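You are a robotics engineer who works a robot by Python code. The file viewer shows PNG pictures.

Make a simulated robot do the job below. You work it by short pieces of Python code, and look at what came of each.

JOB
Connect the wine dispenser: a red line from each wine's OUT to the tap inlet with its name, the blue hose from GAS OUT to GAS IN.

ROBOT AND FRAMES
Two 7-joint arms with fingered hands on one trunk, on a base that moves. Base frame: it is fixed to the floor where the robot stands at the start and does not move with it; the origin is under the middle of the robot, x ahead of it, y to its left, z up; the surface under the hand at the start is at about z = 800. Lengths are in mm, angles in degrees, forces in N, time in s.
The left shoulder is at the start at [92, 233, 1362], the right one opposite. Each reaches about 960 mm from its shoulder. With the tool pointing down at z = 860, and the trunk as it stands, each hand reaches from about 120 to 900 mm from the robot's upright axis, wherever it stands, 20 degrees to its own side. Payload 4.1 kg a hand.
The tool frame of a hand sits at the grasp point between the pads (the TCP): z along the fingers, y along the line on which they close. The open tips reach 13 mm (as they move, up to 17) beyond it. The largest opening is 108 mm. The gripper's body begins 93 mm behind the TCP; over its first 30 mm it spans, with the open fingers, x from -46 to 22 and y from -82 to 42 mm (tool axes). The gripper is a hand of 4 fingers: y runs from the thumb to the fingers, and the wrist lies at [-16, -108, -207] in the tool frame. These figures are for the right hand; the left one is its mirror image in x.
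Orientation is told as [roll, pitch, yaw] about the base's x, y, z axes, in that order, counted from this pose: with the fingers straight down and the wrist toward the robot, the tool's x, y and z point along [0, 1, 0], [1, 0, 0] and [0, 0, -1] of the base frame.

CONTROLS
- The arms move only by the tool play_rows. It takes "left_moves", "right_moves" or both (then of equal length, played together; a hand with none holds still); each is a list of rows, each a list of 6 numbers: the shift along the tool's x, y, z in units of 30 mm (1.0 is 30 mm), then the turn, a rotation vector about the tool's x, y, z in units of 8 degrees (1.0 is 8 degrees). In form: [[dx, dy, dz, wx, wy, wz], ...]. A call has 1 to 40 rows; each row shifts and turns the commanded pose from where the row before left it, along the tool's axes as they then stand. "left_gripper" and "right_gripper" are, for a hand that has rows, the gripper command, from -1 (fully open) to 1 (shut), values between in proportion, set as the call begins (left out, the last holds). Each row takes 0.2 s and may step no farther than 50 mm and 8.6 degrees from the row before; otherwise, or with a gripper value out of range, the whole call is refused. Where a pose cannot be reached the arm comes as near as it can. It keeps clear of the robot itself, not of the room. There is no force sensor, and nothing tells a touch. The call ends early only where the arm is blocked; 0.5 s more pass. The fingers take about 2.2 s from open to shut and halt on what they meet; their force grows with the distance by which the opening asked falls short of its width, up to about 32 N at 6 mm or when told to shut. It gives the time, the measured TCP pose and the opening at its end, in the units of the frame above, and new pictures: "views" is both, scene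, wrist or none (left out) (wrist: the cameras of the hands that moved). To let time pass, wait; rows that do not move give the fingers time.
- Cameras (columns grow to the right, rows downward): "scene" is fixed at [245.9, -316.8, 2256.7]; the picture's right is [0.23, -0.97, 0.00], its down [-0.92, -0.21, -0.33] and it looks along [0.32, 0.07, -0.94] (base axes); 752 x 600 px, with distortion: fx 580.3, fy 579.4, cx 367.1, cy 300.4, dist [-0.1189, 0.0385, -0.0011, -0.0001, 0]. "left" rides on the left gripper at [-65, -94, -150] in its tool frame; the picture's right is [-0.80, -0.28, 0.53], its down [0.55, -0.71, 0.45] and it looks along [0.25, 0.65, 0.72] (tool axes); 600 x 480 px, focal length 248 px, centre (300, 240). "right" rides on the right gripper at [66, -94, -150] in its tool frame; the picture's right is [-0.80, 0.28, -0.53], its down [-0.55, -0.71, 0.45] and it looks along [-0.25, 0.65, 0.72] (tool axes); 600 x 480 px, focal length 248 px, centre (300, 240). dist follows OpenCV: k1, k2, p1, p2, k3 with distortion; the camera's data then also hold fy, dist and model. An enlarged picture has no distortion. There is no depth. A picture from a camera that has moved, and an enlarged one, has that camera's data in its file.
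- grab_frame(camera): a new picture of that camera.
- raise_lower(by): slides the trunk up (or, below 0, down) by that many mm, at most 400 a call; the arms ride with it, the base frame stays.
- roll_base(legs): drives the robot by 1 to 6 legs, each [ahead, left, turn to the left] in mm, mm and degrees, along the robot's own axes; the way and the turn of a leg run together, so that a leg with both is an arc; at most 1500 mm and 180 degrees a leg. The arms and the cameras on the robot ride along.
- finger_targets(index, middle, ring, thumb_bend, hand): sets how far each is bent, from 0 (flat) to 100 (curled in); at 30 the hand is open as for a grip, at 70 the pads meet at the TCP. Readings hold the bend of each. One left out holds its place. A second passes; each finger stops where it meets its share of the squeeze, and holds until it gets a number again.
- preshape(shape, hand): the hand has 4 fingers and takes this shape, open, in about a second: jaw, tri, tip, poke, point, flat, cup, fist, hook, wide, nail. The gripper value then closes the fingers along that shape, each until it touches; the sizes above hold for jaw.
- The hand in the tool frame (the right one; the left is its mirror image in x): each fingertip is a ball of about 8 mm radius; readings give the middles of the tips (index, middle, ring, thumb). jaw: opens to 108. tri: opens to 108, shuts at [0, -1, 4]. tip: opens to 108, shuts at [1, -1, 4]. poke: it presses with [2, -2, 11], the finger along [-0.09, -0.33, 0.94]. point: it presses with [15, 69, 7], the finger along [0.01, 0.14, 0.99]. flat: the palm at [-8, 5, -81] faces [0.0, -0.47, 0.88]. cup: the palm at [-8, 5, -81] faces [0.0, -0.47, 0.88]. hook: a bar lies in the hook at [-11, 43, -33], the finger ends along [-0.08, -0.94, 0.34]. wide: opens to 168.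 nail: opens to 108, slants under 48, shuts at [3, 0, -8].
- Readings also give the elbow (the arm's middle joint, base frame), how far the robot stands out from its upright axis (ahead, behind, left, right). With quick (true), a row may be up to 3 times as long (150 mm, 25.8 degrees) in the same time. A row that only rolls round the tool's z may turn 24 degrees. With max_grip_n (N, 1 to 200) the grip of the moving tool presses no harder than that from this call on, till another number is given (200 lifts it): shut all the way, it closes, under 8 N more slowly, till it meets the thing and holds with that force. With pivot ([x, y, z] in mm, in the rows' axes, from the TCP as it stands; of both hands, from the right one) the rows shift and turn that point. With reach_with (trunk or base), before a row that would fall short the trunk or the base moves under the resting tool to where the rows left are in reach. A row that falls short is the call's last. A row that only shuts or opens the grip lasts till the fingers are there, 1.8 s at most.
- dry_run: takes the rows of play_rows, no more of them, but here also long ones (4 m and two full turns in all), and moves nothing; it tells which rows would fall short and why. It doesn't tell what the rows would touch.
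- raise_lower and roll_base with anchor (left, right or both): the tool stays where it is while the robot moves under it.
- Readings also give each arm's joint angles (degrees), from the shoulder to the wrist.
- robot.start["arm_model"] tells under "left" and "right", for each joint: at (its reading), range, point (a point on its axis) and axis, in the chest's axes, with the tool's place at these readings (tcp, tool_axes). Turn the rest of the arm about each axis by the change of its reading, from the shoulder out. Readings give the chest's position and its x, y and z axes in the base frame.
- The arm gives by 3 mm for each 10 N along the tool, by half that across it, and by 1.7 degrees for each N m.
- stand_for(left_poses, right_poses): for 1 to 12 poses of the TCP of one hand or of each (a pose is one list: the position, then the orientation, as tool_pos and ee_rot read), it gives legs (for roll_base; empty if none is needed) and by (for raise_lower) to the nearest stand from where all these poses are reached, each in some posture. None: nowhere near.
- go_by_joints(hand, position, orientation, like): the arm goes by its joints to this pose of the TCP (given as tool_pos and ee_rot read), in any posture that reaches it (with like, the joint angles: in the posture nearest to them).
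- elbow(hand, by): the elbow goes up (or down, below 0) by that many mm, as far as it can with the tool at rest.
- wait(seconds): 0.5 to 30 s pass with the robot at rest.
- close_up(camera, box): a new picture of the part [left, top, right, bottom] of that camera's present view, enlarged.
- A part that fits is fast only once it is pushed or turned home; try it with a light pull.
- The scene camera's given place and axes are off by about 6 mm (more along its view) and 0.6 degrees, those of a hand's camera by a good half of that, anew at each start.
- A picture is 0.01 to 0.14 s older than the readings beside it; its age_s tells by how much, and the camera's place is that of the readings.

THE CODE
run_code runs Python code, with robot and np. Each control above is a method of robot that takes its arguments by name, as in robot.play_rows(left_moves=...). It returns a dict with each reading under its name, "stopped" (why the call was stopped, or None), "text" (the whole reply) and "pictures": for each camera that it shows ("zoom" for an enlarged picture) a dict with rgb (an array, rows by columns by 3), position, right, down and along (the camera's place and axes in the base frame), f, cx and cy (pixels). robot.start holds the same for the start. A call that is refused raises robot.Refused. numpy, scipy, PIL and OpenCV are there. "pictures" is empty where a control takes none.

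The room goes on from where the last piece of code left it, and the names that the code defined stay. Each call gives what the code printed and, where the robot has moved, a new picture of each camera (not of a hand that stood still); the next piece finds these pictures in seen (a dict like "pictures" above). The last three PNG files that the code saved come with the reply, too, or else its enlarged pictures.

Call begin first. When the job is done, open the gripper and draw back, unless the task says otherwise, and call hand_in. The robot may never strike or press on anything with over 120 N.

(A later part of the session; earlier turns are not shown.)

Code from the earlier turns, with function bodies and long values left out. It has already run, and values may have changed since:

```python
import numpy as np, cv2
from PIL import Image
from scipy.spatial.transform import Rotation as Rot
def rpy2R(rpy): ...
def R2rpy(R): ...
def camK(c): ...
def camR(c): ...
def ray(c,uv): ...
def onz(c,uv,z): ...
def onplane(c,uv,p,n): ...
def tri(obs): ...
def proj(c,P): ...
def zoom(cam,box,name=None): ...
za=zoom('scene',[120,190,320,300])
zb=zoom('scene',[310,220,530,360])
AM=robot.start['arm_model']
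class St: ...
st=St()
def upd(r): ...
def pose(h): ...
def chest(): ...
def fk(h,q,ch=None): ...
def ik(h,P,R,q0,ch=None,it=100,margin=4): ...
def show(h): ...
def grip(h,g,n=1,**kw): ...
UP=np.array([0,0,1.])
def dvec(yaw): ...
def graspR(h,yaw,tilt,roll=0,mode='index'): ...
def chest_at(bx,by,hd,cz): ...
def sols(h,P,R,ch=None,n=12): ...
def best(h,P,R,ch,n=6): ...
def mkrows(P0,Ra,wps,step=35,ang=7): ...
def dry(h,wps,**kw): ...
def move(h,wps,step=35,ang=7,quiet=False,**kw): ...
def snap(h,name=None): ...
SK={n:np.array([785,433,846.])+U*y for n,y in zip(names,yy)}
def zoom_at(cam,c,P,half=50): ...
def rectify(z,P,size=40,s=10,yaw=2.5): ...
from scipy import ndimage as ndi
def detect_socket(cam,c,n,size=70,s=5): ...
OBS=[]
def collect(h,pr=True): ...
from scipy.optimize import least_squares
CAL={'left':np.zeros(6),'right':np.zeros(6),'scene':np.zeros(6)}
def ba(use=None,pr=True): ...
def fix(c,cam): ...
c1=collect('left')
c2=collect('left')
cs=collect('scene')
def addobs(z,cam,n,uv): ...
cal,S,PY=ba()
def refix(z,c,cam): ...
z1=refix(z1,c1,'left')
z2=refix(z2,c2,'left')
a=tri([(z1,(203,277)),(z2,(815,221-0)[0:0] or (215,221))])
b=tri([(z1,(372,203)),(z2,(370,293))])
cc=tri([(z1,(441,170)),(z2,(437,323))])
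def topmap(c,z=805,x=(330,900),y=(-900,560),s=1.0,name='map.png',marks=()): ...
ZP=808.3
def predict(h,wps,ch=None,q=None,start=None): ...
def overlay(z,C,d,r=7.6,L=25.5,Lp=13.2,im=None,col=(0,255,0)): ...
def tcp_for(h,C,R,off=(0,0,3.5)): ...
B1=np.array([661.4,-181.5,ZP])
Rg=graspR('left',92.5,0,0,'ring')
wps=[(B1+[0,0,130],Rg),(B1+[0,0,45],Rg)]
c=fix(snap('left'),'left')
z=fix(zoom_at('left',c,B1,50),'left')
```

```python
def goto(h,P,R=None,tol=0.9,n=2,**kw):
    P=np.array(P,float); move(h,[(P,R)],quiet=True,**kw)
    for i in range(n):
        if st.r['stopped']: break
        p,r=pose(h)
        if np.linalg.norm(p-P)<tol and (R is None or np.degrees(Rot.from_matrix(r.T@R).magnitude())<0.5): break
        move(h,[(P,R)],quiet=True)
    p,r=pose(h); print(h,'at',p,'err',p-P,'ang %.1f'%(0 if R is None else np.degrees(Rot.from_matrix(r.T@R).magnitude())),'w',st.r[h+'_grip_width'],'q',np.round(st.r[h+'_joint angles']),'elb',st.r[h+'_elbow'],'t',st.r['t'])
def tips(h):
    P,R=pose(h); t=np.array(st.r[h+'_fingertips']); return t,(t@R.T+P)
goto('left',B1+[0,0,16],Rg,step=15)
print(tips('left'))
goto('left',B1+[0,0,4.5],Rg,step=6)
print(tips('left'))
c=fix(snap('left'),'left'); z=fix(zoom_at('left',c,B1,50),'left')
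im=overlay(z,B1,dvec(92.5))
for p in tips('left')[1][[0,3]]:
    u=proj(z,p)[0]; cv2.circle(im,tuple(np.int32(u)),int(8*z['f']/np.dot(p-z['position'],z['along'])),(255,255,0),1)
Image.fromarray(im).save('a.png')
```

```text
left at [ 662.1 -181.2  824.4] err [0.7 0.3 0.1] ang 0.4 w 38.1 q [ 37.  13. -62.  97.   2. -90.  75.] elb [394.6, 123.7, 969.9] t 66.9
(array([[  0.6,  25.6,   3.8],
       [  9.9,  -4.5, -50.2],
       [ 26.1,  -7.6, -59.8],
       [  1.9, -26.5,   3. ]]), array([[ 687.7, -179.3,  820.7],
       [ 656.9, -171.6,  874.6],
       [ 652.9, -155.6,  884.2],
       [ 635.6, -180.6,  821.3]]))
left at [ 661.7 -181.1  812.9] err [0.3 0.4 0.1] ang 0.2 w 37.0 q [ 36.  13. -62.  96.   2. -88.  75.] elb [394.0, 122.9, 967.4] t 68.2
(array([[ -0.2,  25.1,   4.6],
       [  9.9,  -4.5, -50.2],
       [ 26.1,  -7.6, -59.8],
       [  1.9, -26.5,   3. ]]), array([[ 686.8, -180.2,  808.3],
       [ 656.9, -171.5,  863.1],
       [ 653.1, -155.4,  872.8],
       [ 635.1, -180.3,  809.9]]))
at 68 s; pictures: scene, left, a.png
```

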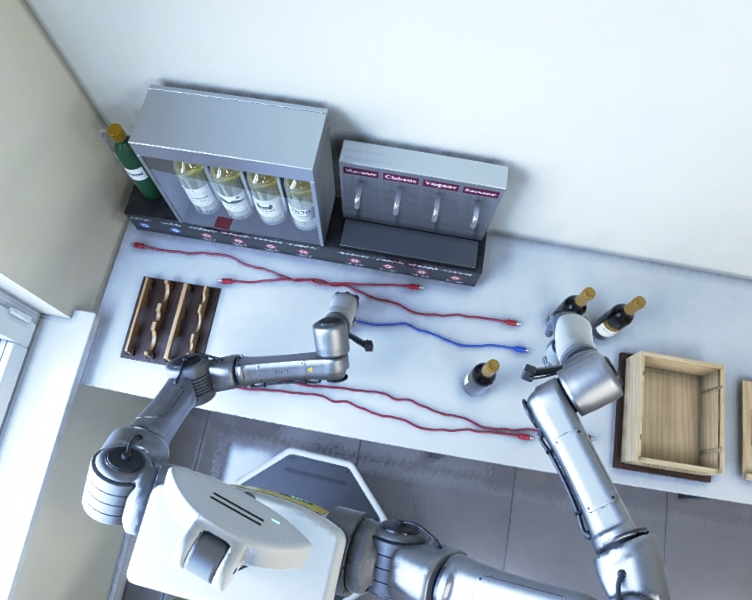

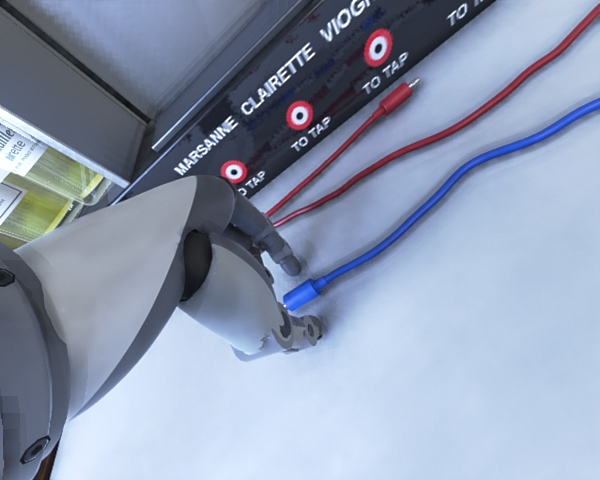

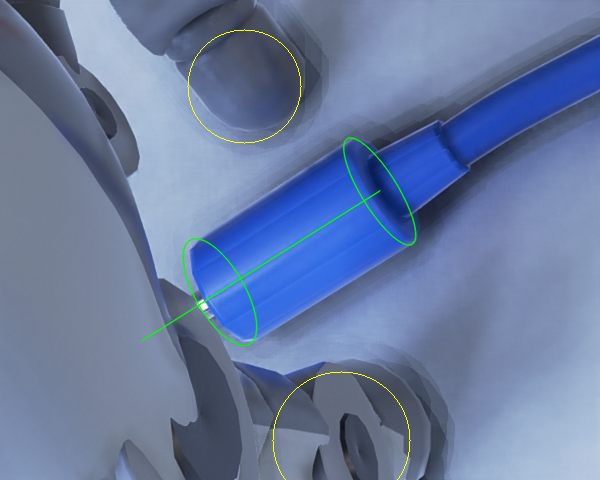

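```python
def rel(h,d,**kw):
    P,R=pose(h); d=np.array(d,float); n=kw.pop('n',max(1,int(np.ceil(np.linalg.norm(d)/10))))
    r=upd(robot.play_rows(**{h+'_moves':[[float(x) for x in R.T@d/n/30]+[0,0,0]]*n},**kw))
    if r['stopped']: print('STOPPED',r['stopped'])
    return r
rel('left',[0,0,-1]); print(pose('left')[0],tips('left')[0][[0,3]])
grip('left',1.0,n=9); print(pose('left')[0],st.r['left_grip_width'],tips('left')[0][[0,3]])
c=fix(snap('left'),'left'); z=fix(zoom_at('left',c,B1,50),'left'); im1=overlay(z,B1,dvec(92.5))
rel('left',[0,0,40],n=5); print(pose('left')[0],st.r['left_grip_width'],tips('left')[0][[0,3]])
c=fix(snap('left'),'left'); z=fix(zoom_at('left',c,B1+[0,0,40],50),'left'); im2=overlay(z,B1+[0,0,40],dvec(92.5))
Image.fromarray(np.hstack([im1,im2])).save('a.png')
```

```text
[ 661.7 -181.4  813. ] [[ -0.4  26.4   4.2]
 [  1.9 -26.5   3. ]]
[ 661.3 -182.   812.5] 9.5 [[ -0.6  10.4   3.5]
 [  0.1 -12.7   0.6]]
[ 661.8 -180.1  852.5] 9.2 [[ -0.6  10.4   3.5]
 [  0.1 -12.7   0.6]]
at 73 s; pictures: scene, left, a.png
```

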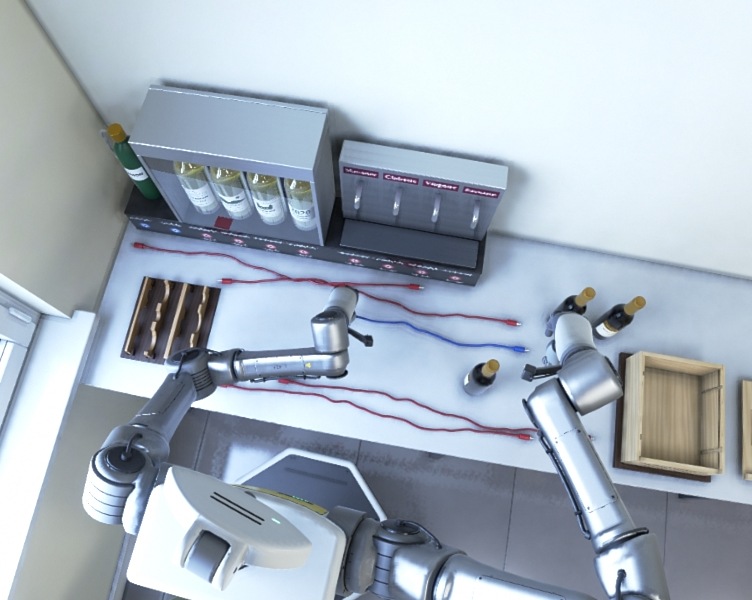

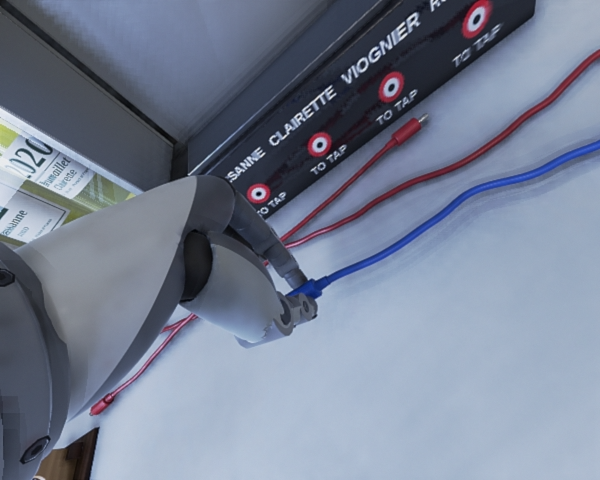

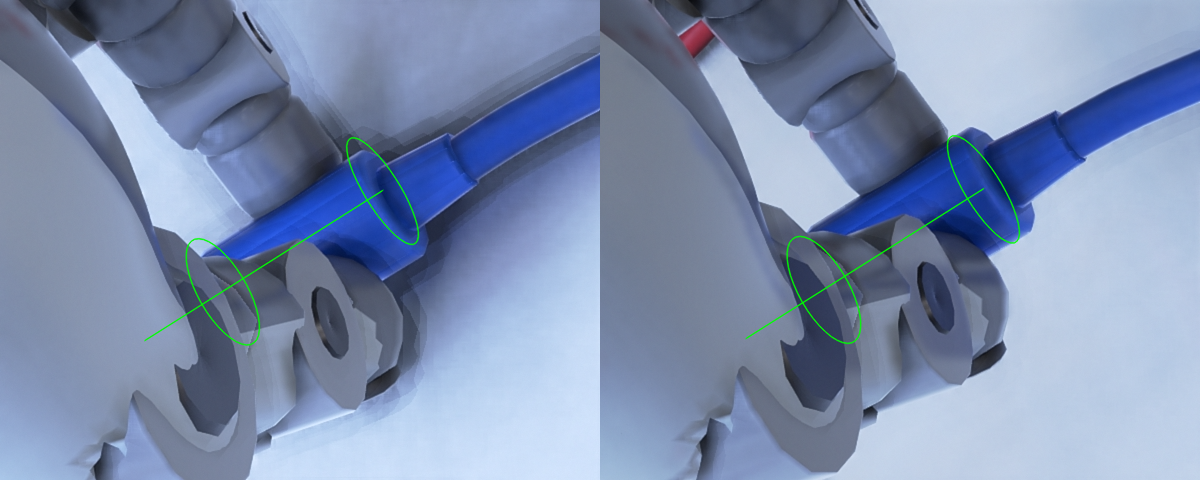

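```python
move('left',[((560,-130,845),Rg),((520,20,845),graspR('left',60,0,0,'ring'))],step=20)
move('left',[((530,80,850),graspR('left',30,0,0,'ring'))],step=20)
CAMT={'left':(np.array([-65,-94,-150.]),np.array([[-.80,-.28,.53],[.55,-.71,.45],[.25,.65,.72]])),'right':(np.array([66,-94,-150.]),np.array([[-.80,.28,-.53],[-.55,-.71,.45],[-.25,.65,.72]]))}
def campos(h,P,R): return P+R@CAMT[h][0],CAMT[h][1]@R.T
def campix(h,P,R,X):
    o,M=campos(h,np.array(P,float),R); q=M@(np.array(X)-o); return o.round(),(q[:2]/q[2]*248+[300,240]).round(),round(q[2])
for P,R in [((600,-150,880),graspR('right',90,30)),((560,-130,870),graspR('right',110,45)),((600,-150,880),graspR('right',130,40))]:
    print(campix('right',P,R,pose('left')[0]))
    predict('right',[((560,-350,1220),None),((560,-200,1100),graspR('right',90,10)),(P,R)])
```

```text
left at [519.4  17.6 841.8] err [-0.6 -2.4 -3.2] ang 0.4 w 9.2 q [ 20.  56. -62. 135.  12. -64.  52.] elb [269.1, 383.9, 1051.3] t 77.0
left at [530.2  80.8 850.2] err [0.2 0.8 0.2] ang 0.3 w 8.8 q [ 34.  75. -71. 131.  46. -33.  15.] elb [294.8, 436.8, 1181.0] t 78.5
(array([ 506., -168., 1043.]), array([ -8., 301.]), 196)
  pred [ 560. -350. 1220.] e 0.016 q [-62. 134.  83. 140.  79. -70.  87.] elb [ 299. -670. 1460.] wr [ 458. -366. 1430.]
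  pred [ 560. -200. 1100.] e 0.320 q [-62. 141.  61. 140.  54. -41. 109.] elb [ 335. -645. 1458.] wr [ 478. -360. 1332.]
  pred [ 600. -150.  880.] e 0.800 q [-62. 141.  31. 131. -15. -16. 168.] elb [ 332. -656. 1446.] wr [ 460. -437. 1224.]
(array([ 492., -218., 1023.]), array([150., 244.]), 297)
  pred [ 560. -350. 1220.] e 0.016 q [-62. 134.  83. 140.  79. -70.  87.] elb [ 299. -670. 1460.] wr [ 458. -366. 1430.]
  pred [ 560. -200. 1100.] e 0.320 q [-62. 141.  61. 140.  54. -41. 109.] elb [ 335. -645. 1458.] wr [ 478. -360. 1332.]
  pred [ 560. -130.  870.] e 0.857 q [-62. 141.  34. 132. -20.  -6. 168.] elb [ 333. -654. 1447.] wr [ 453. -422. 1237.]
(array([ 557., -246., 1037.]), array([163., 211.]), 329)
  pred [ 560. -350. 1220.] e 0.016 q [-62. 134.  83. 140.  79. -70.  87.] elb [ 299. -670. 1460.] wr [ 458. -366. 1430.]
  pred [ 560. -200. 1100.] e 0.320 q [-62. 141.  61. 140.  54. -41. 109.] elb [ 335. -645. 1458.] wr [ 478. -360. 1332.]
  pred [ 600. -150.  880.] e 0.813 q [-62. 141.  45. 138. 120.   3.  19.] elb [ 334. -651. 1451.] wr [ 483. -461. 1207.]
at 78 s; pictures: scene, left
```

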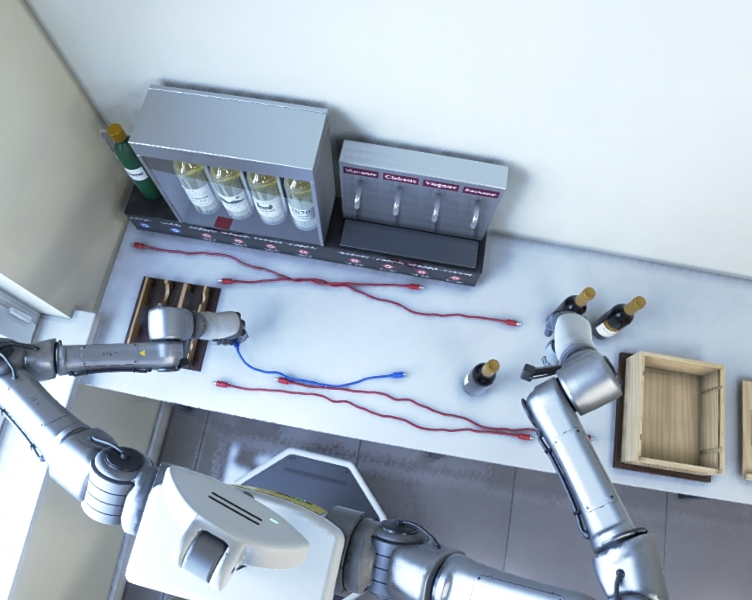

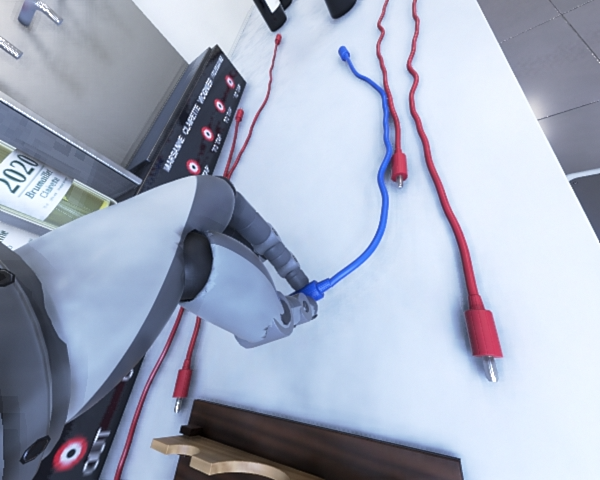

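```python
for P,rpy in [((600,-200,900),[0,0,70]),((600,-200,900),[0,0,90]),((640,-170,900),[20,0,80]),((640,-170,900),[40,0,80]),((640,-170,900),[0,-20,80])]:
    R=rpy2R(rpy); print(P,rpy,campix('right',P,R,pose('left')[0]))
    s=sols('right',np.array(P,float),R,n=8)
    for m,q in s[:3]:
        pts=fk('right',q)[2]; print('    ',round(m),q.round(),pts[3].round(),pts[5].round())
print(st.r['right_joint angles'],st.r['right_elbow'])
```

```text
(600, -200, 900) [0, 0, 70] (array([ 506., -266., 1050.]), array([235.,  93.]), 337)
     25 [ 26.  23. -32. 119.  49. -87. -12.] [ 342. -504.  955.] [ 578. -307. 1107.]
     24 [ 27.  25. -34. 120.  50. -85. -10.] [ 348. -517.  964.] [ 578. -307. 1107.]
     24 [ 32.  33. -42. 120.  53. -76.  -4.] [ 369. -556. 1000.] [ 578. -307. 1107.]
(600, -200, 900) [0, 0, 90] (array([ 534., -294., 1050.]), array([297., 126.]), 387)
     37 [ 46.  41. -51.  92. -94.  64. 135.] [ 429. -581. 1085.] [ 616. -308. 1107.]
     28 [  85.   50. -108.  116.   87.  -20.  -12.] [ 499. -566. 1303.] [ 616. -308. 1107.]
     26 [  32.   23.  -21.   92. -114.   89.  128.] [ 379. -503.  980.] [ 616. -308. 1107.]
(640, -170, 900) [20, 0, 80] (array([ 613., -261., 1064.]), array([241., 141.]), 373)
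     50 [ 61.  40. -67.  94. 102. -57. -20.] [ 485. -547. 1153.] [ 706. -291. 1089.]
     48 [ 53.  35. -54.  94.  94. -67. -18.] [ 466. -538. 1102.] [ 706. -291. 1089.]
     43 [ 49.  33. -48.  94.  89. -72. -18.] [ 456. -528. 1077.] [ 706. -291. 1089.]
(640, -170, 900) [40, 0, 80] (array([ 669., -271., 1057.]), array([254., 174.]), 410)
     45 [ 66.  32. -87.  53. -36.  70. 125.] [ 507. -490. 1151.] [ 764. -302. 1048.]
     36 [ 56.  29. -52.  73. 112. -79. -24.] [ 485. -494. 1103.] [ 764. -302. 1048.]
     8 [  43.    8.  -13.   73.   76. -107.  -22.] [ 436. -396. 1008.] [ 764. -302. 1048.]
(640, -170, 900) [0, -20, 80] (array([ 551., -296., 1009.]), array([210., 152.]), 366)
     51 [ 43.  43. -57.  87. -73.  39. 121.] [ 411. -595. 1075.] [ 626. -343. 1057.]
     49 [ 39.  40. -49.  87. -79.  45. 123.] [ 400. -585. 1051.] [ 626. -343. 1057.]
     42 [  70.   51. -105.  101.   10.    9.   58.] [ 473. -599. 1219.] [ 626. -343. 1057.]
[16.1, 130.7, -15.7, 130.7, 97.2, -37.4, 44.4] [137.9, -680.8, 1510.2]
at 78 s; pictures: none, as the robot has not moved
```

```python
upd(robot.elbow(hand='left',by=-130)); show('left'); print(st.r['left_elbow'])
wps=[((590,60,845),graspR('left',0,0,0,'ring')),((620,50,830),graspR('left',-20,0,0,'ring'))]
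predict('left',wps)
```

```text
left pos [530.5, 80.3, 850.1] rot [-0.1, -0.3, -60.0] w 0.0 q [9.8, 57.2, -33.8, 131.0, 55.7, -58.6, -6.5] stopped None
[222.5, 400.1, 1049.4]
  pred [590.  60. 845.] e 0.000 q [ 30.  54. -42. 112.  84. -65. -44.] elb [ 330.  372. 1074.] wr [ 606.  168. 1052.]
  pred [620.  50. 830.] e 0.000 q [ 39.  47. -46.  98.  94. -76. -67.] elb [ 385.  331. 1078.] wr [ 672.  146. 1037.]
at 81 s; pictures: scene, left
```

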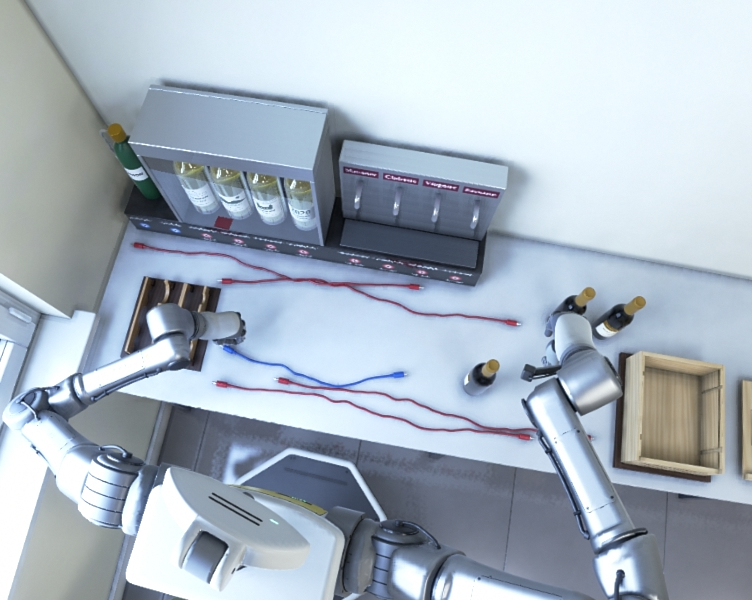

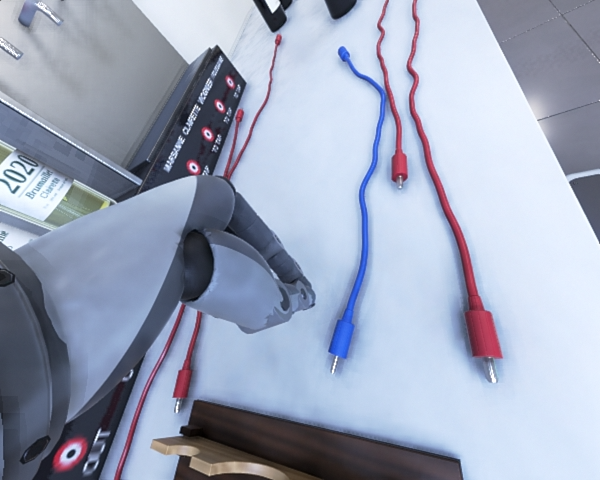

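```python
grip('left',0.3,n=6)
def segdist(p,a,b):
    t=np.clip(np.dot(p-a,b-a)/np.dot(b-a,b-a),0,1); return np.linalg.norm(a+t*(b-a)-p)
BOT=[np.array([565,-523.]),np.array([795,-718.]),np.array([790,-830.])]
def botclear(h,q,ch=None):
    p,r,pts,_=fk(h,q,ch); segs=[(pts[1],pts[3]),(pts[3],pts[5]),(pts[5],pts[6]),(pts[6],p),(pts[6],p+r@CAMT[h][0])]
    return min(segdist(np.r_[b,z],a,c)-rad for b in BOT for z,rad in[(1040,15),(980,15),(940,33),(880,33),(820,33)] for a,c in segs)
Pq,Rq=np.array([560,-200,1150.]),rpy2R([10,0,80])
q0=np.array(st.r['right_joint angles'])
q1,e=ik('right',Pq,Rq,[85,60,-100,116,87,-30,-12]); print(q1,e)
for t in np.linspace(0,1,6):
    q=q0+(q1-q0)*t;p,r,pts,_=fk('right',q);print(p.round(),pts[3].round(),pts[5].round(),round(botclear('right',q)))
q2,e=ik('right',np.array([560,-160,870.]),Rq,q1); p,r,pts,_=fk('right',q2);print(q2,e,pts[3],botclear('right',q2),campix('right',p,r,(510,100,810)))
cs=fix(snap('scene'),'scene'); z=fix(zoom_at('scene',cs,(520,0,808),90),'scene'); topmap(z,ZP,x=(400,700),y=(-200,200),s=2.5);
```

```text
[101.5  65.1 -86.1 125.2 120.8 -42.4  -5.7] 0.0006266207990588812
[ 569. -591. 1225.] [ 134. -680. 1510.] [ 461. -607. 1432.] 182
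[ 580. -564. 1197.] [ 144. -729. 1436.] [ 472. -634. 1393.] 148
[ 601. -488. 1172.] [ 201. -750. 1376.] [ 513. -608. 1354.] 127
[ 609. -383. 1162.] [ 286. -737. 1350.] [ 562. -533. 1335.] 176
[ 593. -277. 1158.] [ 372. -689. 1366.] [ 592. -427. 1338.] 253
[ 560. -200. 1150.] [ 434. -612. 1421.] [ 592. -316. 1351.] 322
[  81.7   45.1 -109.4  115.9   73.5  -17.4   14.2] 0.000481223895167188 [ 507.3 -544.4 1267.7] 157.11922111645111 (array([ 505., -246., 1029.]), array([276., 142.]), 380)
at 83 s; pictures: scene, left, map.png
```

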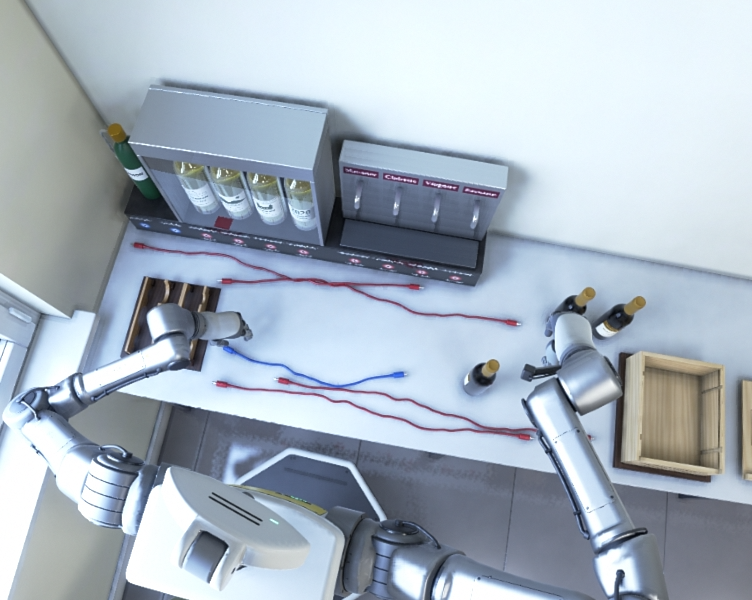

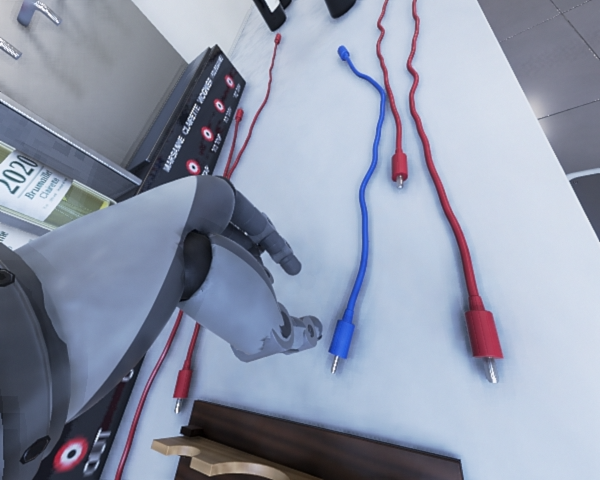

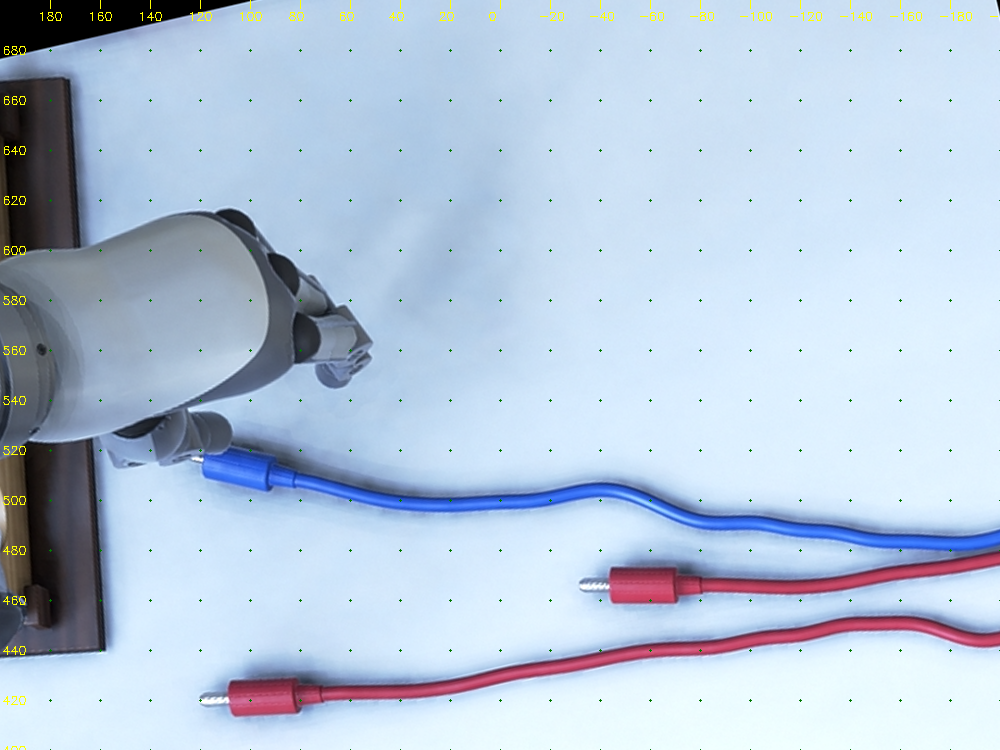

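```python
move('left',[((540,90,900),None),((540,100,900),graspR('left',80,0,0,'ring'))])
r=upd(robot.go_by_joints(hand='right',position=Pq.tolist(),orientation=[10,0,80],like=q1.tolist())); print(r['stopped']); show('right'); print(st.r['right_elbow'])
for P,rpy in [((560,-130,850),[0,-35,70]),((600,-100,850),[0,-40,80]),((600,-100,850),[10,-40,100])]:
    R=rpy2R(rpy); print(campix('right',P,R,(512,105,810)))
    predict('right',[((570,-150,1000),rpy2R([5,-15,80])),(P,R)])
```

```text
left at [537.8 100.2 900.5] err [-2.2  0.2  0.5] ang 0.1 w 37.1 q [  4.  44. -30. 140.  17. -85.  42.] elb [195.8, 344.2, 980.2] t 85.5
None
right pos [560.3, -201.3, 1149.0] rot [10.1, 0.2, 79.9] w 35.5 q [98.8, 65.4, -82.3, 126.6, 117.8, -44.2, -2.3] stopped None
[435.5, -617.2, 1409.2]
(array([ 442., -261.,  919.]), array([203., 193.]), 356)
  pred [ 570. -150. 1000.] e 0.000 q [ 79.  58. -94. 128.  71. -17.  14.] elb [ 467. -615. 1288.] wr [ 576. -311. 1170.]
  pred [ 560. -130.  850.] e 0.000 q [ 28.  44. -70. 114.  23.  -9.  19.] elb [ 330. -617. 1016.] wr [ 504. -330.  957.]
(array([ 506., -254.,  904.]), array([194., 207.]), 340)
  pred [ 570. -150. 1000.] e 0.000 q [ 79.  58. -94. 128.  71. -17.  14.] elb [ 467. -615. 1288.] wr [ 576. -311. 1170.]
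  pred [ 600. -100.  850.] e 0.000 q [ 50.  43. -90. 103.  50.  13.   4.] elb [ 434. -585. 1094.] wr [ 578. -315.  939.]
(array([ 592., -278.,  912.]), array([256., 243.]), 399)
  pred [ 570. -150. 1000.] e 0.000 q [ 79.  58. -94. 128.  71. -17.  14.] elb [ 467. -615. 1288.] wr [ 576. -311. 1170.]
  pred [ 600. -100.  850.] e 0.000 q [ 47.  30. -56.  77. 134. -60. -82.] elb [ 446. -512. 1050.] wr [ 688. -300.  935.]
at 89 s; pictures: scene, right, left
```

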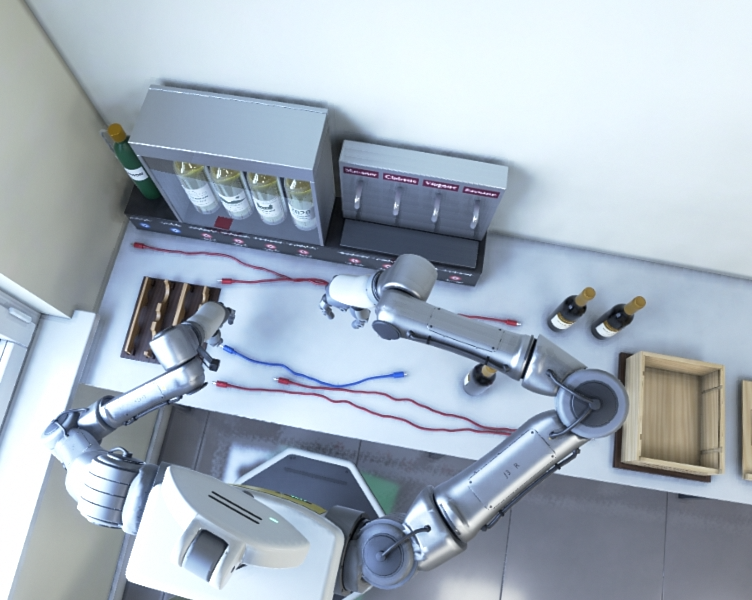

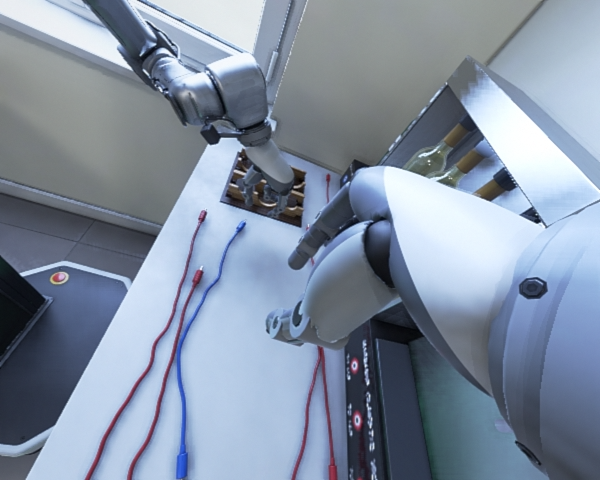

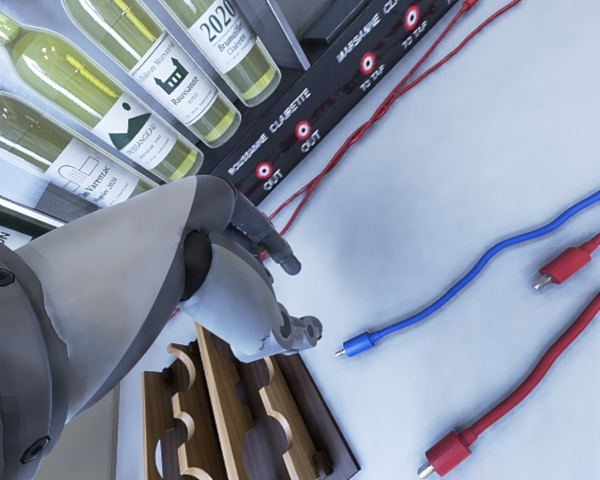

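```python
def jq(h): return np.array(st.r[h+'_joint angles'],float)
def gmove(h,P,R=None,seg=70,sang=18,minbot=95,step=25,**kw):
    P0,Ra=pose(h);P=np.array(P,float);R=Ra if R is None else R; rv=Rot.from_matrix(Ra.T@R).as_rotvec()
    n=int(max(np.linalg.norm(P-P0)/seg,np.degrees(np.linalg.norm(rv))/sang))+1
    for i in range(1,n+1):
        Pi=P0+(P-P0)*i/n;Ri=Ra@Rot.from_rotvec(rv*i/n).as_matrix()
        qn,e=ik(h,Pi,Ri,jq(h),margin=1); bc=botclear(h,qn); el=fk(h,qn)[2][3]
        wall=(455 if el[0]<440 else 425)
        if (bc<minbot and bc<botclear(h,jq(h))) or el[1]>wall or (el[2]<915 and el[0]>270):
            print('GUARD',h,'seg',i,n,'bot',round(bc),'elb',el.round(),'e',e); return False
        r=move(h,[(Pi,Ri)],step=step,quiet=True,**kw)
        if r['stopped']: return False
    print(h,'at',pose(h)[0],'err',pose(h)[0]-P,'w',st.r[h+'_grip_width'],'q',jq(h).round(),'elb',st.r[h+'_elbow'],'bot',round(botclear(h,jq(h))),'t',st.r['t'])
    return True
gmove('right',(590,-110,1000),rpy2R([5,-15,80])) and gmove('right',(600,-70,880),rpy2R([0,-25,75]))
B1=np.array([512.,105.5,ZP])
c=fix(snap('left'),'left'); z=fix(zoom_at('left',c,B1,50),'left')
Image.fromarray(overlay(z,B1,dvec(81))).save('a.png')
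```

```text
right at [ 591.7 -110.8 1000. ] err [ 1.7 -0.8  0. ] w 35.5 q [ 79.  52. -92. 123.  68. -19.  17.] elb [490.1, -584.4, 1273.1] bot 193 t 92.3
GUARD right seg 2 2 bot 90 elb [ 437. -563. 1080.] e 2.7387959464867013e-05
at 93 s; pictures: scene, right, a.png
```

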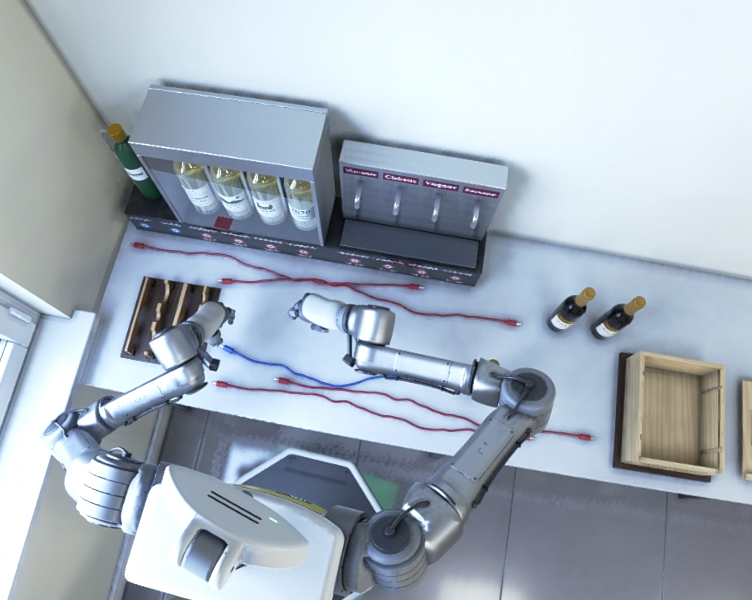

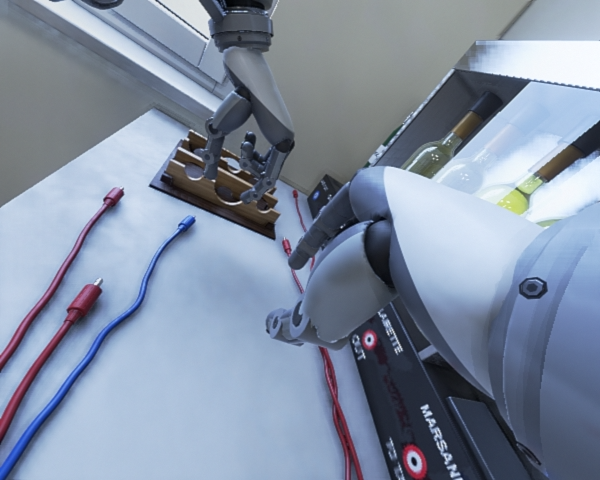

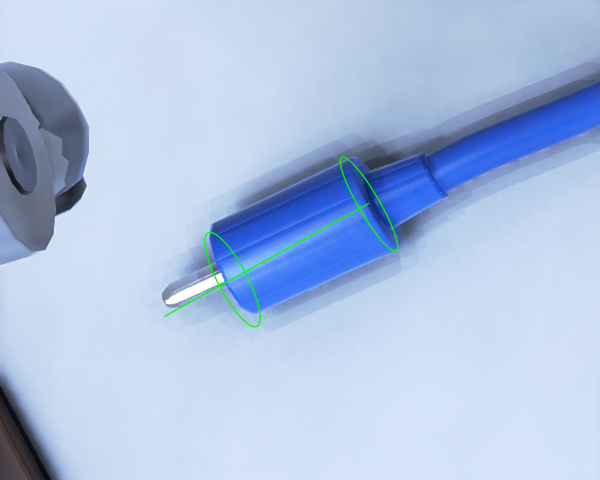

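```python
def cmask(im,col):
    f=cv2.GaussianBlur(im,(0,0),1.0).astype(float)+1
    if col=='blue': m=(f[...,2]/np.maximum(f[...,0],8)>1.9)&(f[...,2]>55)&(f[...,2]/f[...,1]>1.42)
    else: m=(f[...,0]/np.maximum(f[...,1],8)>1.35)&(f[...,0]>35)&(f[...,0]>f[...,2]*1.1)
    m=ndi.binary_opening(ndi.binary_closing(m,iterations=2),iterations=1)
    return m
RB,LB,LP=7.5,25.6,13.2
def sil(o,C,d):
    v=o-C;a=v@d;e1=v-a*d;rho=np.linalg.norm(e1);e1/=rho;e2=np.cross(d,e1);ph=np.arccos(RB/rho)
    pts=[]
    for s in np.linspace(-LB/2+1.5,LB/2-1.5,14):
        for sg in(1,-1): pts.append(C+d*s+RB*(np.cos(ph)*e1+sg*np.sin(ph)*e2))
    for sg in(1,-1):
        far=a*sg>LB/2
        for t in np.radians([-70,-60,-50,-40,40,50,60,70]+([-25,-10,10,25] if not far else [-65,-55,55,65])):
            pts.append(C+d*sg*(LB/2-0.2)+(RB-0.2)*((-1 if far else 1)*np.cos(t)*e1+np.sin(t)*e2))
    return np.array(pts)
def ddir(yaw,pitch): return dvec(yaw)*np.cos(np.radians(pitch))+UP*np.sin(np.radians(pitch))
def fitplug(zs,col,C0,yaw0,pitch0=0,table=True,prior=None,pr=True,wide=True):
    sd=[]
    for z in zs:
        m=cmask(z['rgb'],col); sd.append(ndi.distance_transform_edt(~m)-ndi.distance_transform_edt(m))
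    C0=np.array(C0,float)
    def un(x): return (np.r_[x[0],x[1],C0[2]],x[2],0) if table else (x[:3],x[3],x[4])
    def res(x):
        C,y,p=un(x);d=ddir(y,p);r=[]
        for z,s in zip(zs,sd):
            uv=proj(z,sil(z['position'],C,d))-.5; sc=np.dot(C-z['position'],z['along'])/z['f']
            r+=list(ndi.map_coordinates(s,[uv[:,1],uv[:,0]],order=1,mode='nearest')*sc)
        if prior is not None: r+=list(prior(C,d))
        return np.array(r)
    bestr=None; d0=dvec(yaw0); n0=np.cross(UP,d0)
    for a,b in ([(0,0),(4,0),(-4,0),(0,3),(0,-3),(8,0),(-8,0)] if wide else [(0,0),(1.5,0),(-1.5,0)]):
        Ci=C0+a*d0+b*n0
        x=np.r_[Ci[:2],yaw0] if table else np.r_[Ci,yaw0,pitch0]
        for fs in((2,0.7,0.25) if wide else (0.7,0.25)):
            s=least_squares(res,x,loss='cauchy',f_scale=fs,diff_step=None,jac='3-point',x_scale=1.0,max_nfev=25);x=s.x
        if bestr is None or s.cost<bestr.cost: bestr=s
    C,y,p=un(bestr.x)
    if pr: print('fit',C,'yaw %.1f pitch %.1f'%(y,p),'inl %.2f'%np.mean(np.abs(bestr.fun)<0.4))
    return C,y,p
def look(cam,P,half=50):
    c=fix(snap(cam),cam); return fix(zoom_at(cam,c,P,half),cam)
def save(ims,name='a.png'): Image.fromarray(np.hstack(ims)).save(name)
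B1,yb,_=fitplug([z],'blue',B1,81); im0=overlay(z,B1,dvec(yb))
Rg=graspR('left',yb,0,0,'ring')
goto('left',B1+[0,0,40],Rg); goto('left',B1+[0,0,8],Rg,step=10)
ims=[]
for i in range(8):
    rel('left',[0,0,-1]); print(i,pose('left')[0],tips('left')[0][[0,3]].tolist(),tips('left')[1][[0,3],2],st.r['left_grip_width'])
    if i in(2,7): ims.append(zoom_at('right',fix(snap('right'),'right'),B1+[0,0,10],50)['rgb'])
save(ims); save([im0],'b.png')
```

```text
fit [512.4 104.2 808.3] yaw 77.0 pitch 0.0 inl 0.60
left at [511.9 103.8 847.8] err [-0.5 -0.4 -0.5] ang 0.4 w 37.2 q [ -3.  44. -32. 137.  13. -75.  38.] elb [145.9, 343.0, 977.4] t 96.0
left at [513.4 104.5 815.3] err [ 1.   0.3 -1. ] ang 0.5 w 37.2 q [ -5.  42. -33. 132.  10. -69.  37.] elb [133.9, 337.1, 969.4] t 98.4
0 [512.4 105.1 814.7] [[0.5, 26.4, 5.4], [2.0, -27.6, 3.6]] [809.4 810.9] 37.2
1 [514.2 104.7 814.6] [[0.5, 26.4, 5.4], [2.0, -27.6, 3.6]] [809.3 810.8] 37.2
2 [512.8 104.8 813. ] [[-0.4, 27.0, 3.8], [2.0, -27.6, 3.6]] [809.4 809.2] 38.4
3 [513.  104.4 812.9] [[-0.3, 25.6, 4.4], [2.0, -27.6, 3.6]] [808.6 809.1] 37.9
4 [513.  104.5 812.9] [[-0.3, 25.6, 4.4], [2.0, -27.6, 3.6]] [808.7 809. ] 37.7
5 [513.  104.4 812.8] [[-0.3, 25.6, 4.4], [2.0, -27.6, 3.6]] [808.5 809. ] 38.5
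6 [512.6 104.8 813.3] [[-0.3, 25.6, 4.4], [1.5, -28.3, 3.0]] [808.9 810.2] 37.4
7 [512.8 104.9 813.1] [[0.6, 27.9, 4.1], [1.5, -28.3, 3.0]] [809.  810.1] 40.8
at 104 s; pictures: scene, left, a.png, b.png
```

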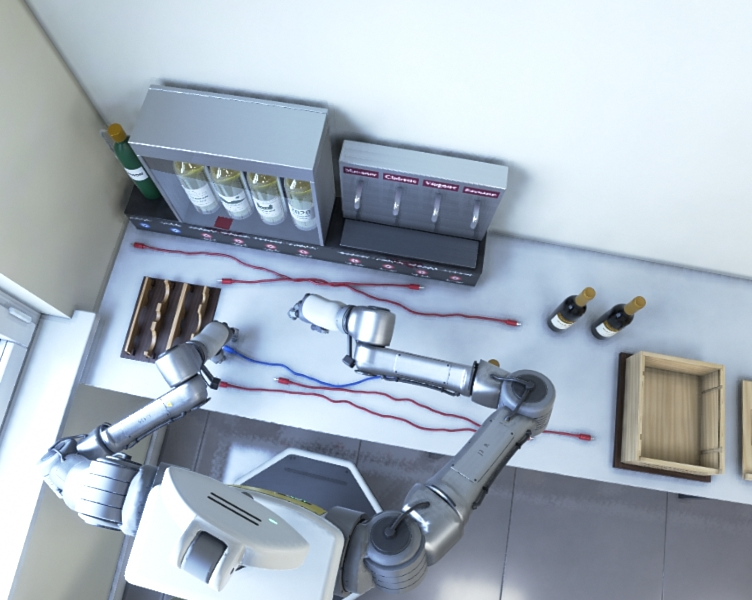

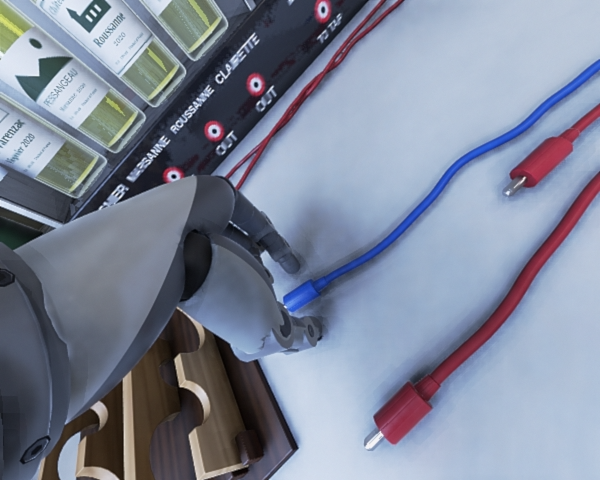

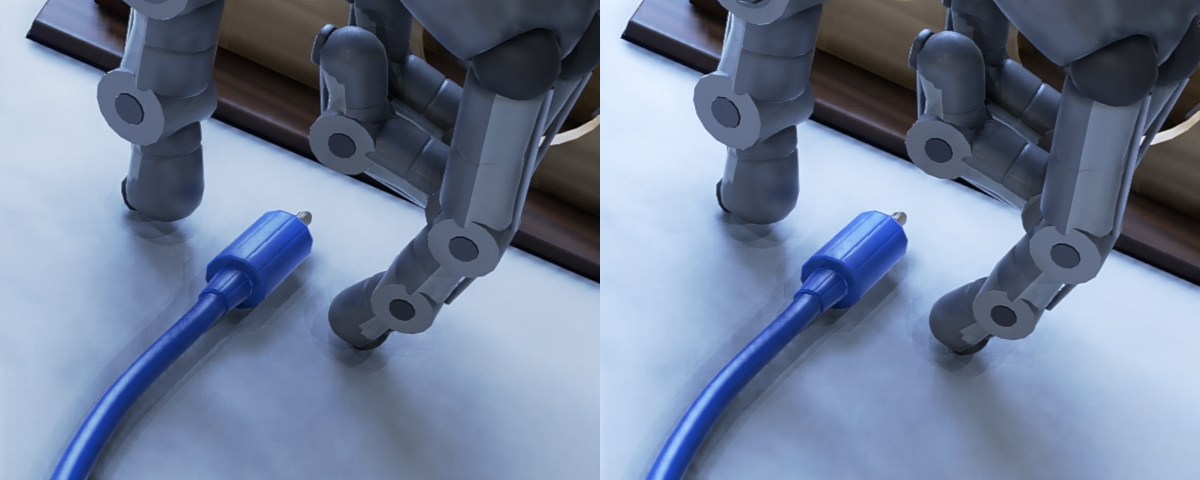

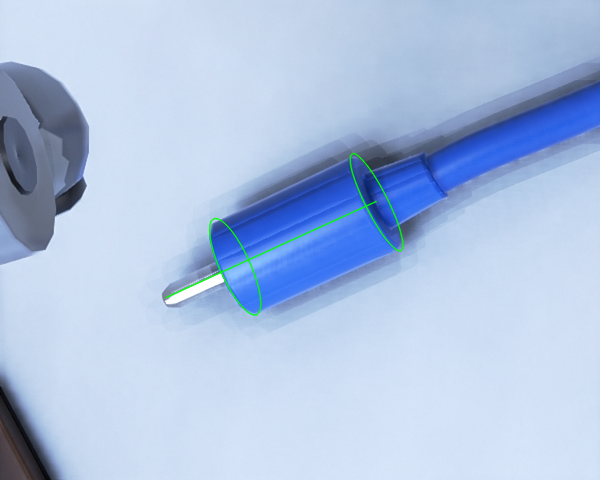

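```python
rel('left',[0,0,4]); print(pose('left')[0])
def side(P,half=35): return look('right',P,half)['rgb']
def stat(h,tag=''):
    t=np.array(st.r[h+'_fingertips']); print(tag,'t',st.r['t'],'pos',pose(h)[0],'w',st.r[h+'_grip_width'],'idx',t[0],'mid',t[1],'thb',t[3],'bend',st.r[h+'_bend'])
grip('left',1.0,n=10,max_grip_n=12); stat('left','closed'); ims=[side(B1+[0,0,10])]
rel('left',[0,0,12],n=3); stat('left','lift'); ims.append(side(B1+[0,0,10]))
for i in range(4):
    upd(robot.wait(seconds=5)); stat('left','wait')
ims.append(side(B1+[0,0,10]))
save(ims)
```

```text
[513.7 104.5 811.3]
closed t 106.9 pos [514.4 104.2 813.4] w 8.1 idx [-0.6 12.7  4.1] mid [  8.7  -3.  -60.8] thb [  0.1 -12.9   2.8] bend [66.0, 99.0, 100.0, 66.0]
lift t 108.0 pos [513.2 103.4 822.8] w 7.8 idx [-0.6 12.7  4.1] mid [  9.2  -2.5 -63. ] thb [  0.1 -12.9   2.8] bend [66.0, 100.0, 100.0, 66.0]
wait t 113.0 pos [513.1 103.3 822.7] w 7.8 idx [-0.6 12.7  4.1] mid [  9.2  -2.5 -63. ] thb [  0.1 -12.9   2.8] bend [66.0, 100.0, 100.0, 66.0]
wait t 118.0 pos [513.1 103.3 822.7] w 7.7 idx [-0.6 12.7  4.1] mid [  9.2  -2.5 -63. ] thb [  0.1 -12.9   2.8] bend [66.0, 100.0, 100.0, 66.0]
wait t 123.0 pos [513.1 103.3 822.7] w 7.6 idx [-0.6 12.7  4.1] mid [  9.2  -2.5 -63. ] thb [  0.1 -12.9   2.8] bend [65.0, 100.0, 100.0, 66.0]
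wait t 128.0 pos [513.1 103.3 822.7] w 7.6 idx [-0.6 12.7  4.1] mid [  9.2  -2.5 -63. ] thb [  0.1 -12.9   2.8] bend [65.0, 100.0, 100.0, 66.0]
at 128 s; pictures: scene, left, a.png
```

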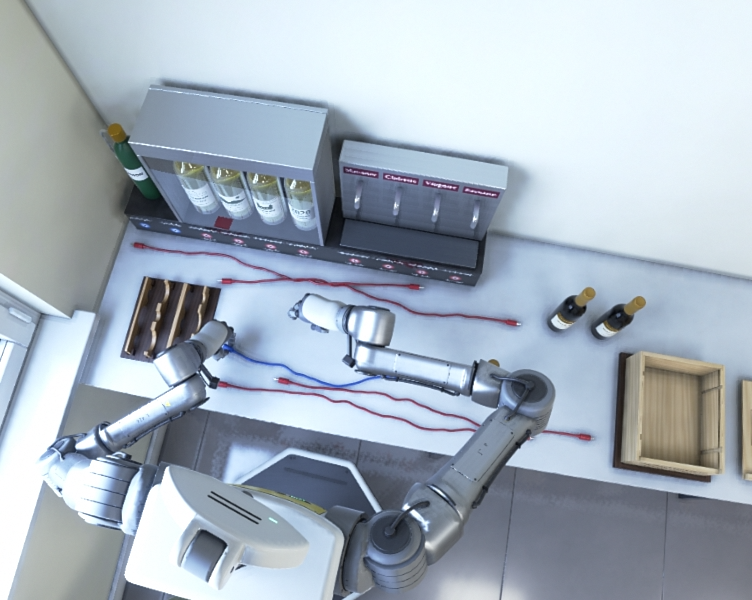

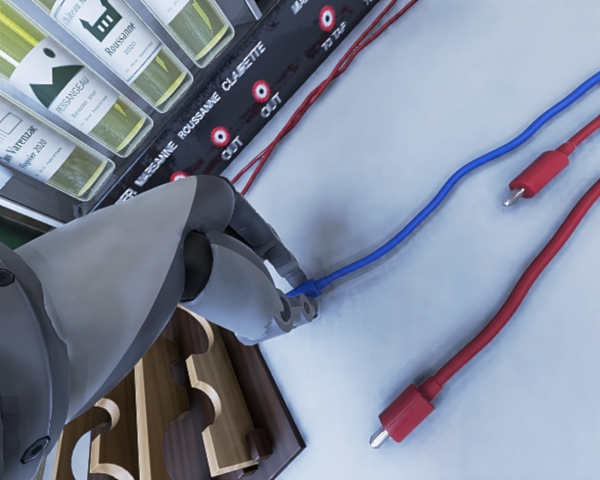

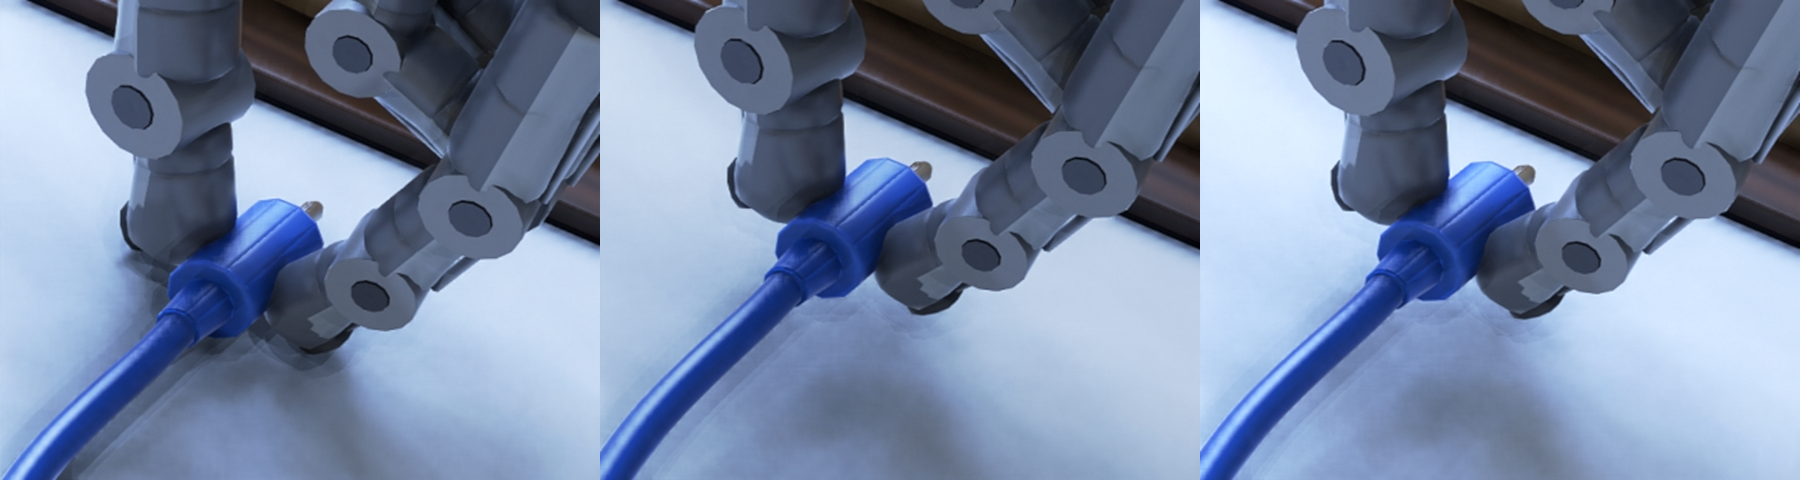

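```python
gmove('right',(590,-160,1050),rpy2R([5,-10,80]))
for P,yaw in [((520,100,830),50),((560,100,830),15),((610,85,828),-10),((650,60,824),-25)]:
    ok=gmove('left',P,graspR('left',yaw,0,0,'ring'),step=15)
    if not ok: break
stat('left')
goto('left',(650,60,813),graspR('left',-25,0,0,'ring'),step=5)
grip('left',0.3,n=7)
rel('left',[0,0,50])
z=look('left',(650,60,ZP),80); save([z['rgb']])
```

```text
right at [ 593.  -160.4 1050.1] err [ 3.  -0.4  0.1] w 35.5 q [ 92.  59. -97. 126.  93. -21.   3.] elb [468.3, -598.4, 1361.1] bot 252 t 130.4
left at [520.5  99.8 831.8] err [ 0.5 -0.2  1.8] w 7.6 q [  2.  56. -36. 132.  33. -57.  17.] elb [180.6, 397.3, 1036.0] bot 593 t 132.2
left at [560.5 100.1 830.7] err [0.5 0.1 0.7] w 7.2 q [ 23.  64. -46. 121.  76. -50. -28.] elb [276.6, 416.7, 1109.1] bot 591 t 134.4
left at [609.2  83.6 826.6] err [-0.8 -1.4 -1.4] w 0.6 q [ 37.  56. -50. 104.  95. -65. -60.] elb [358.0, 371.3, 1109.5] bot 576 t 136.2
left at [648.1  59.2 824.9] err [-1.9 -0.8  0.9] w 0.0 q [ 45.  47. -52.  90. 100. -76. -76.] elb [411.9, 321.8, 1100.0] bot 557 t 137.7
 t 137.7 pos [648.1  59.2 824.9] w 0.0 idx [-2.5  2.7  4.3] mid [  9.1  -3.4 -61.4] thb [-1.2 -8.6  3.6] bend [70.0, 100.0, 100.0, 70.0]
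left at [650.7  60.9 814. ] err [0.7 0.9 1. ] ang 0.2 w 0.0 q [ 45.  46. -52.  88.  99. -76. -77.] elb [413.0, 316.0, 1098.8] t 140.2
at 144 s; pictures: scene, right, left, a.png
```

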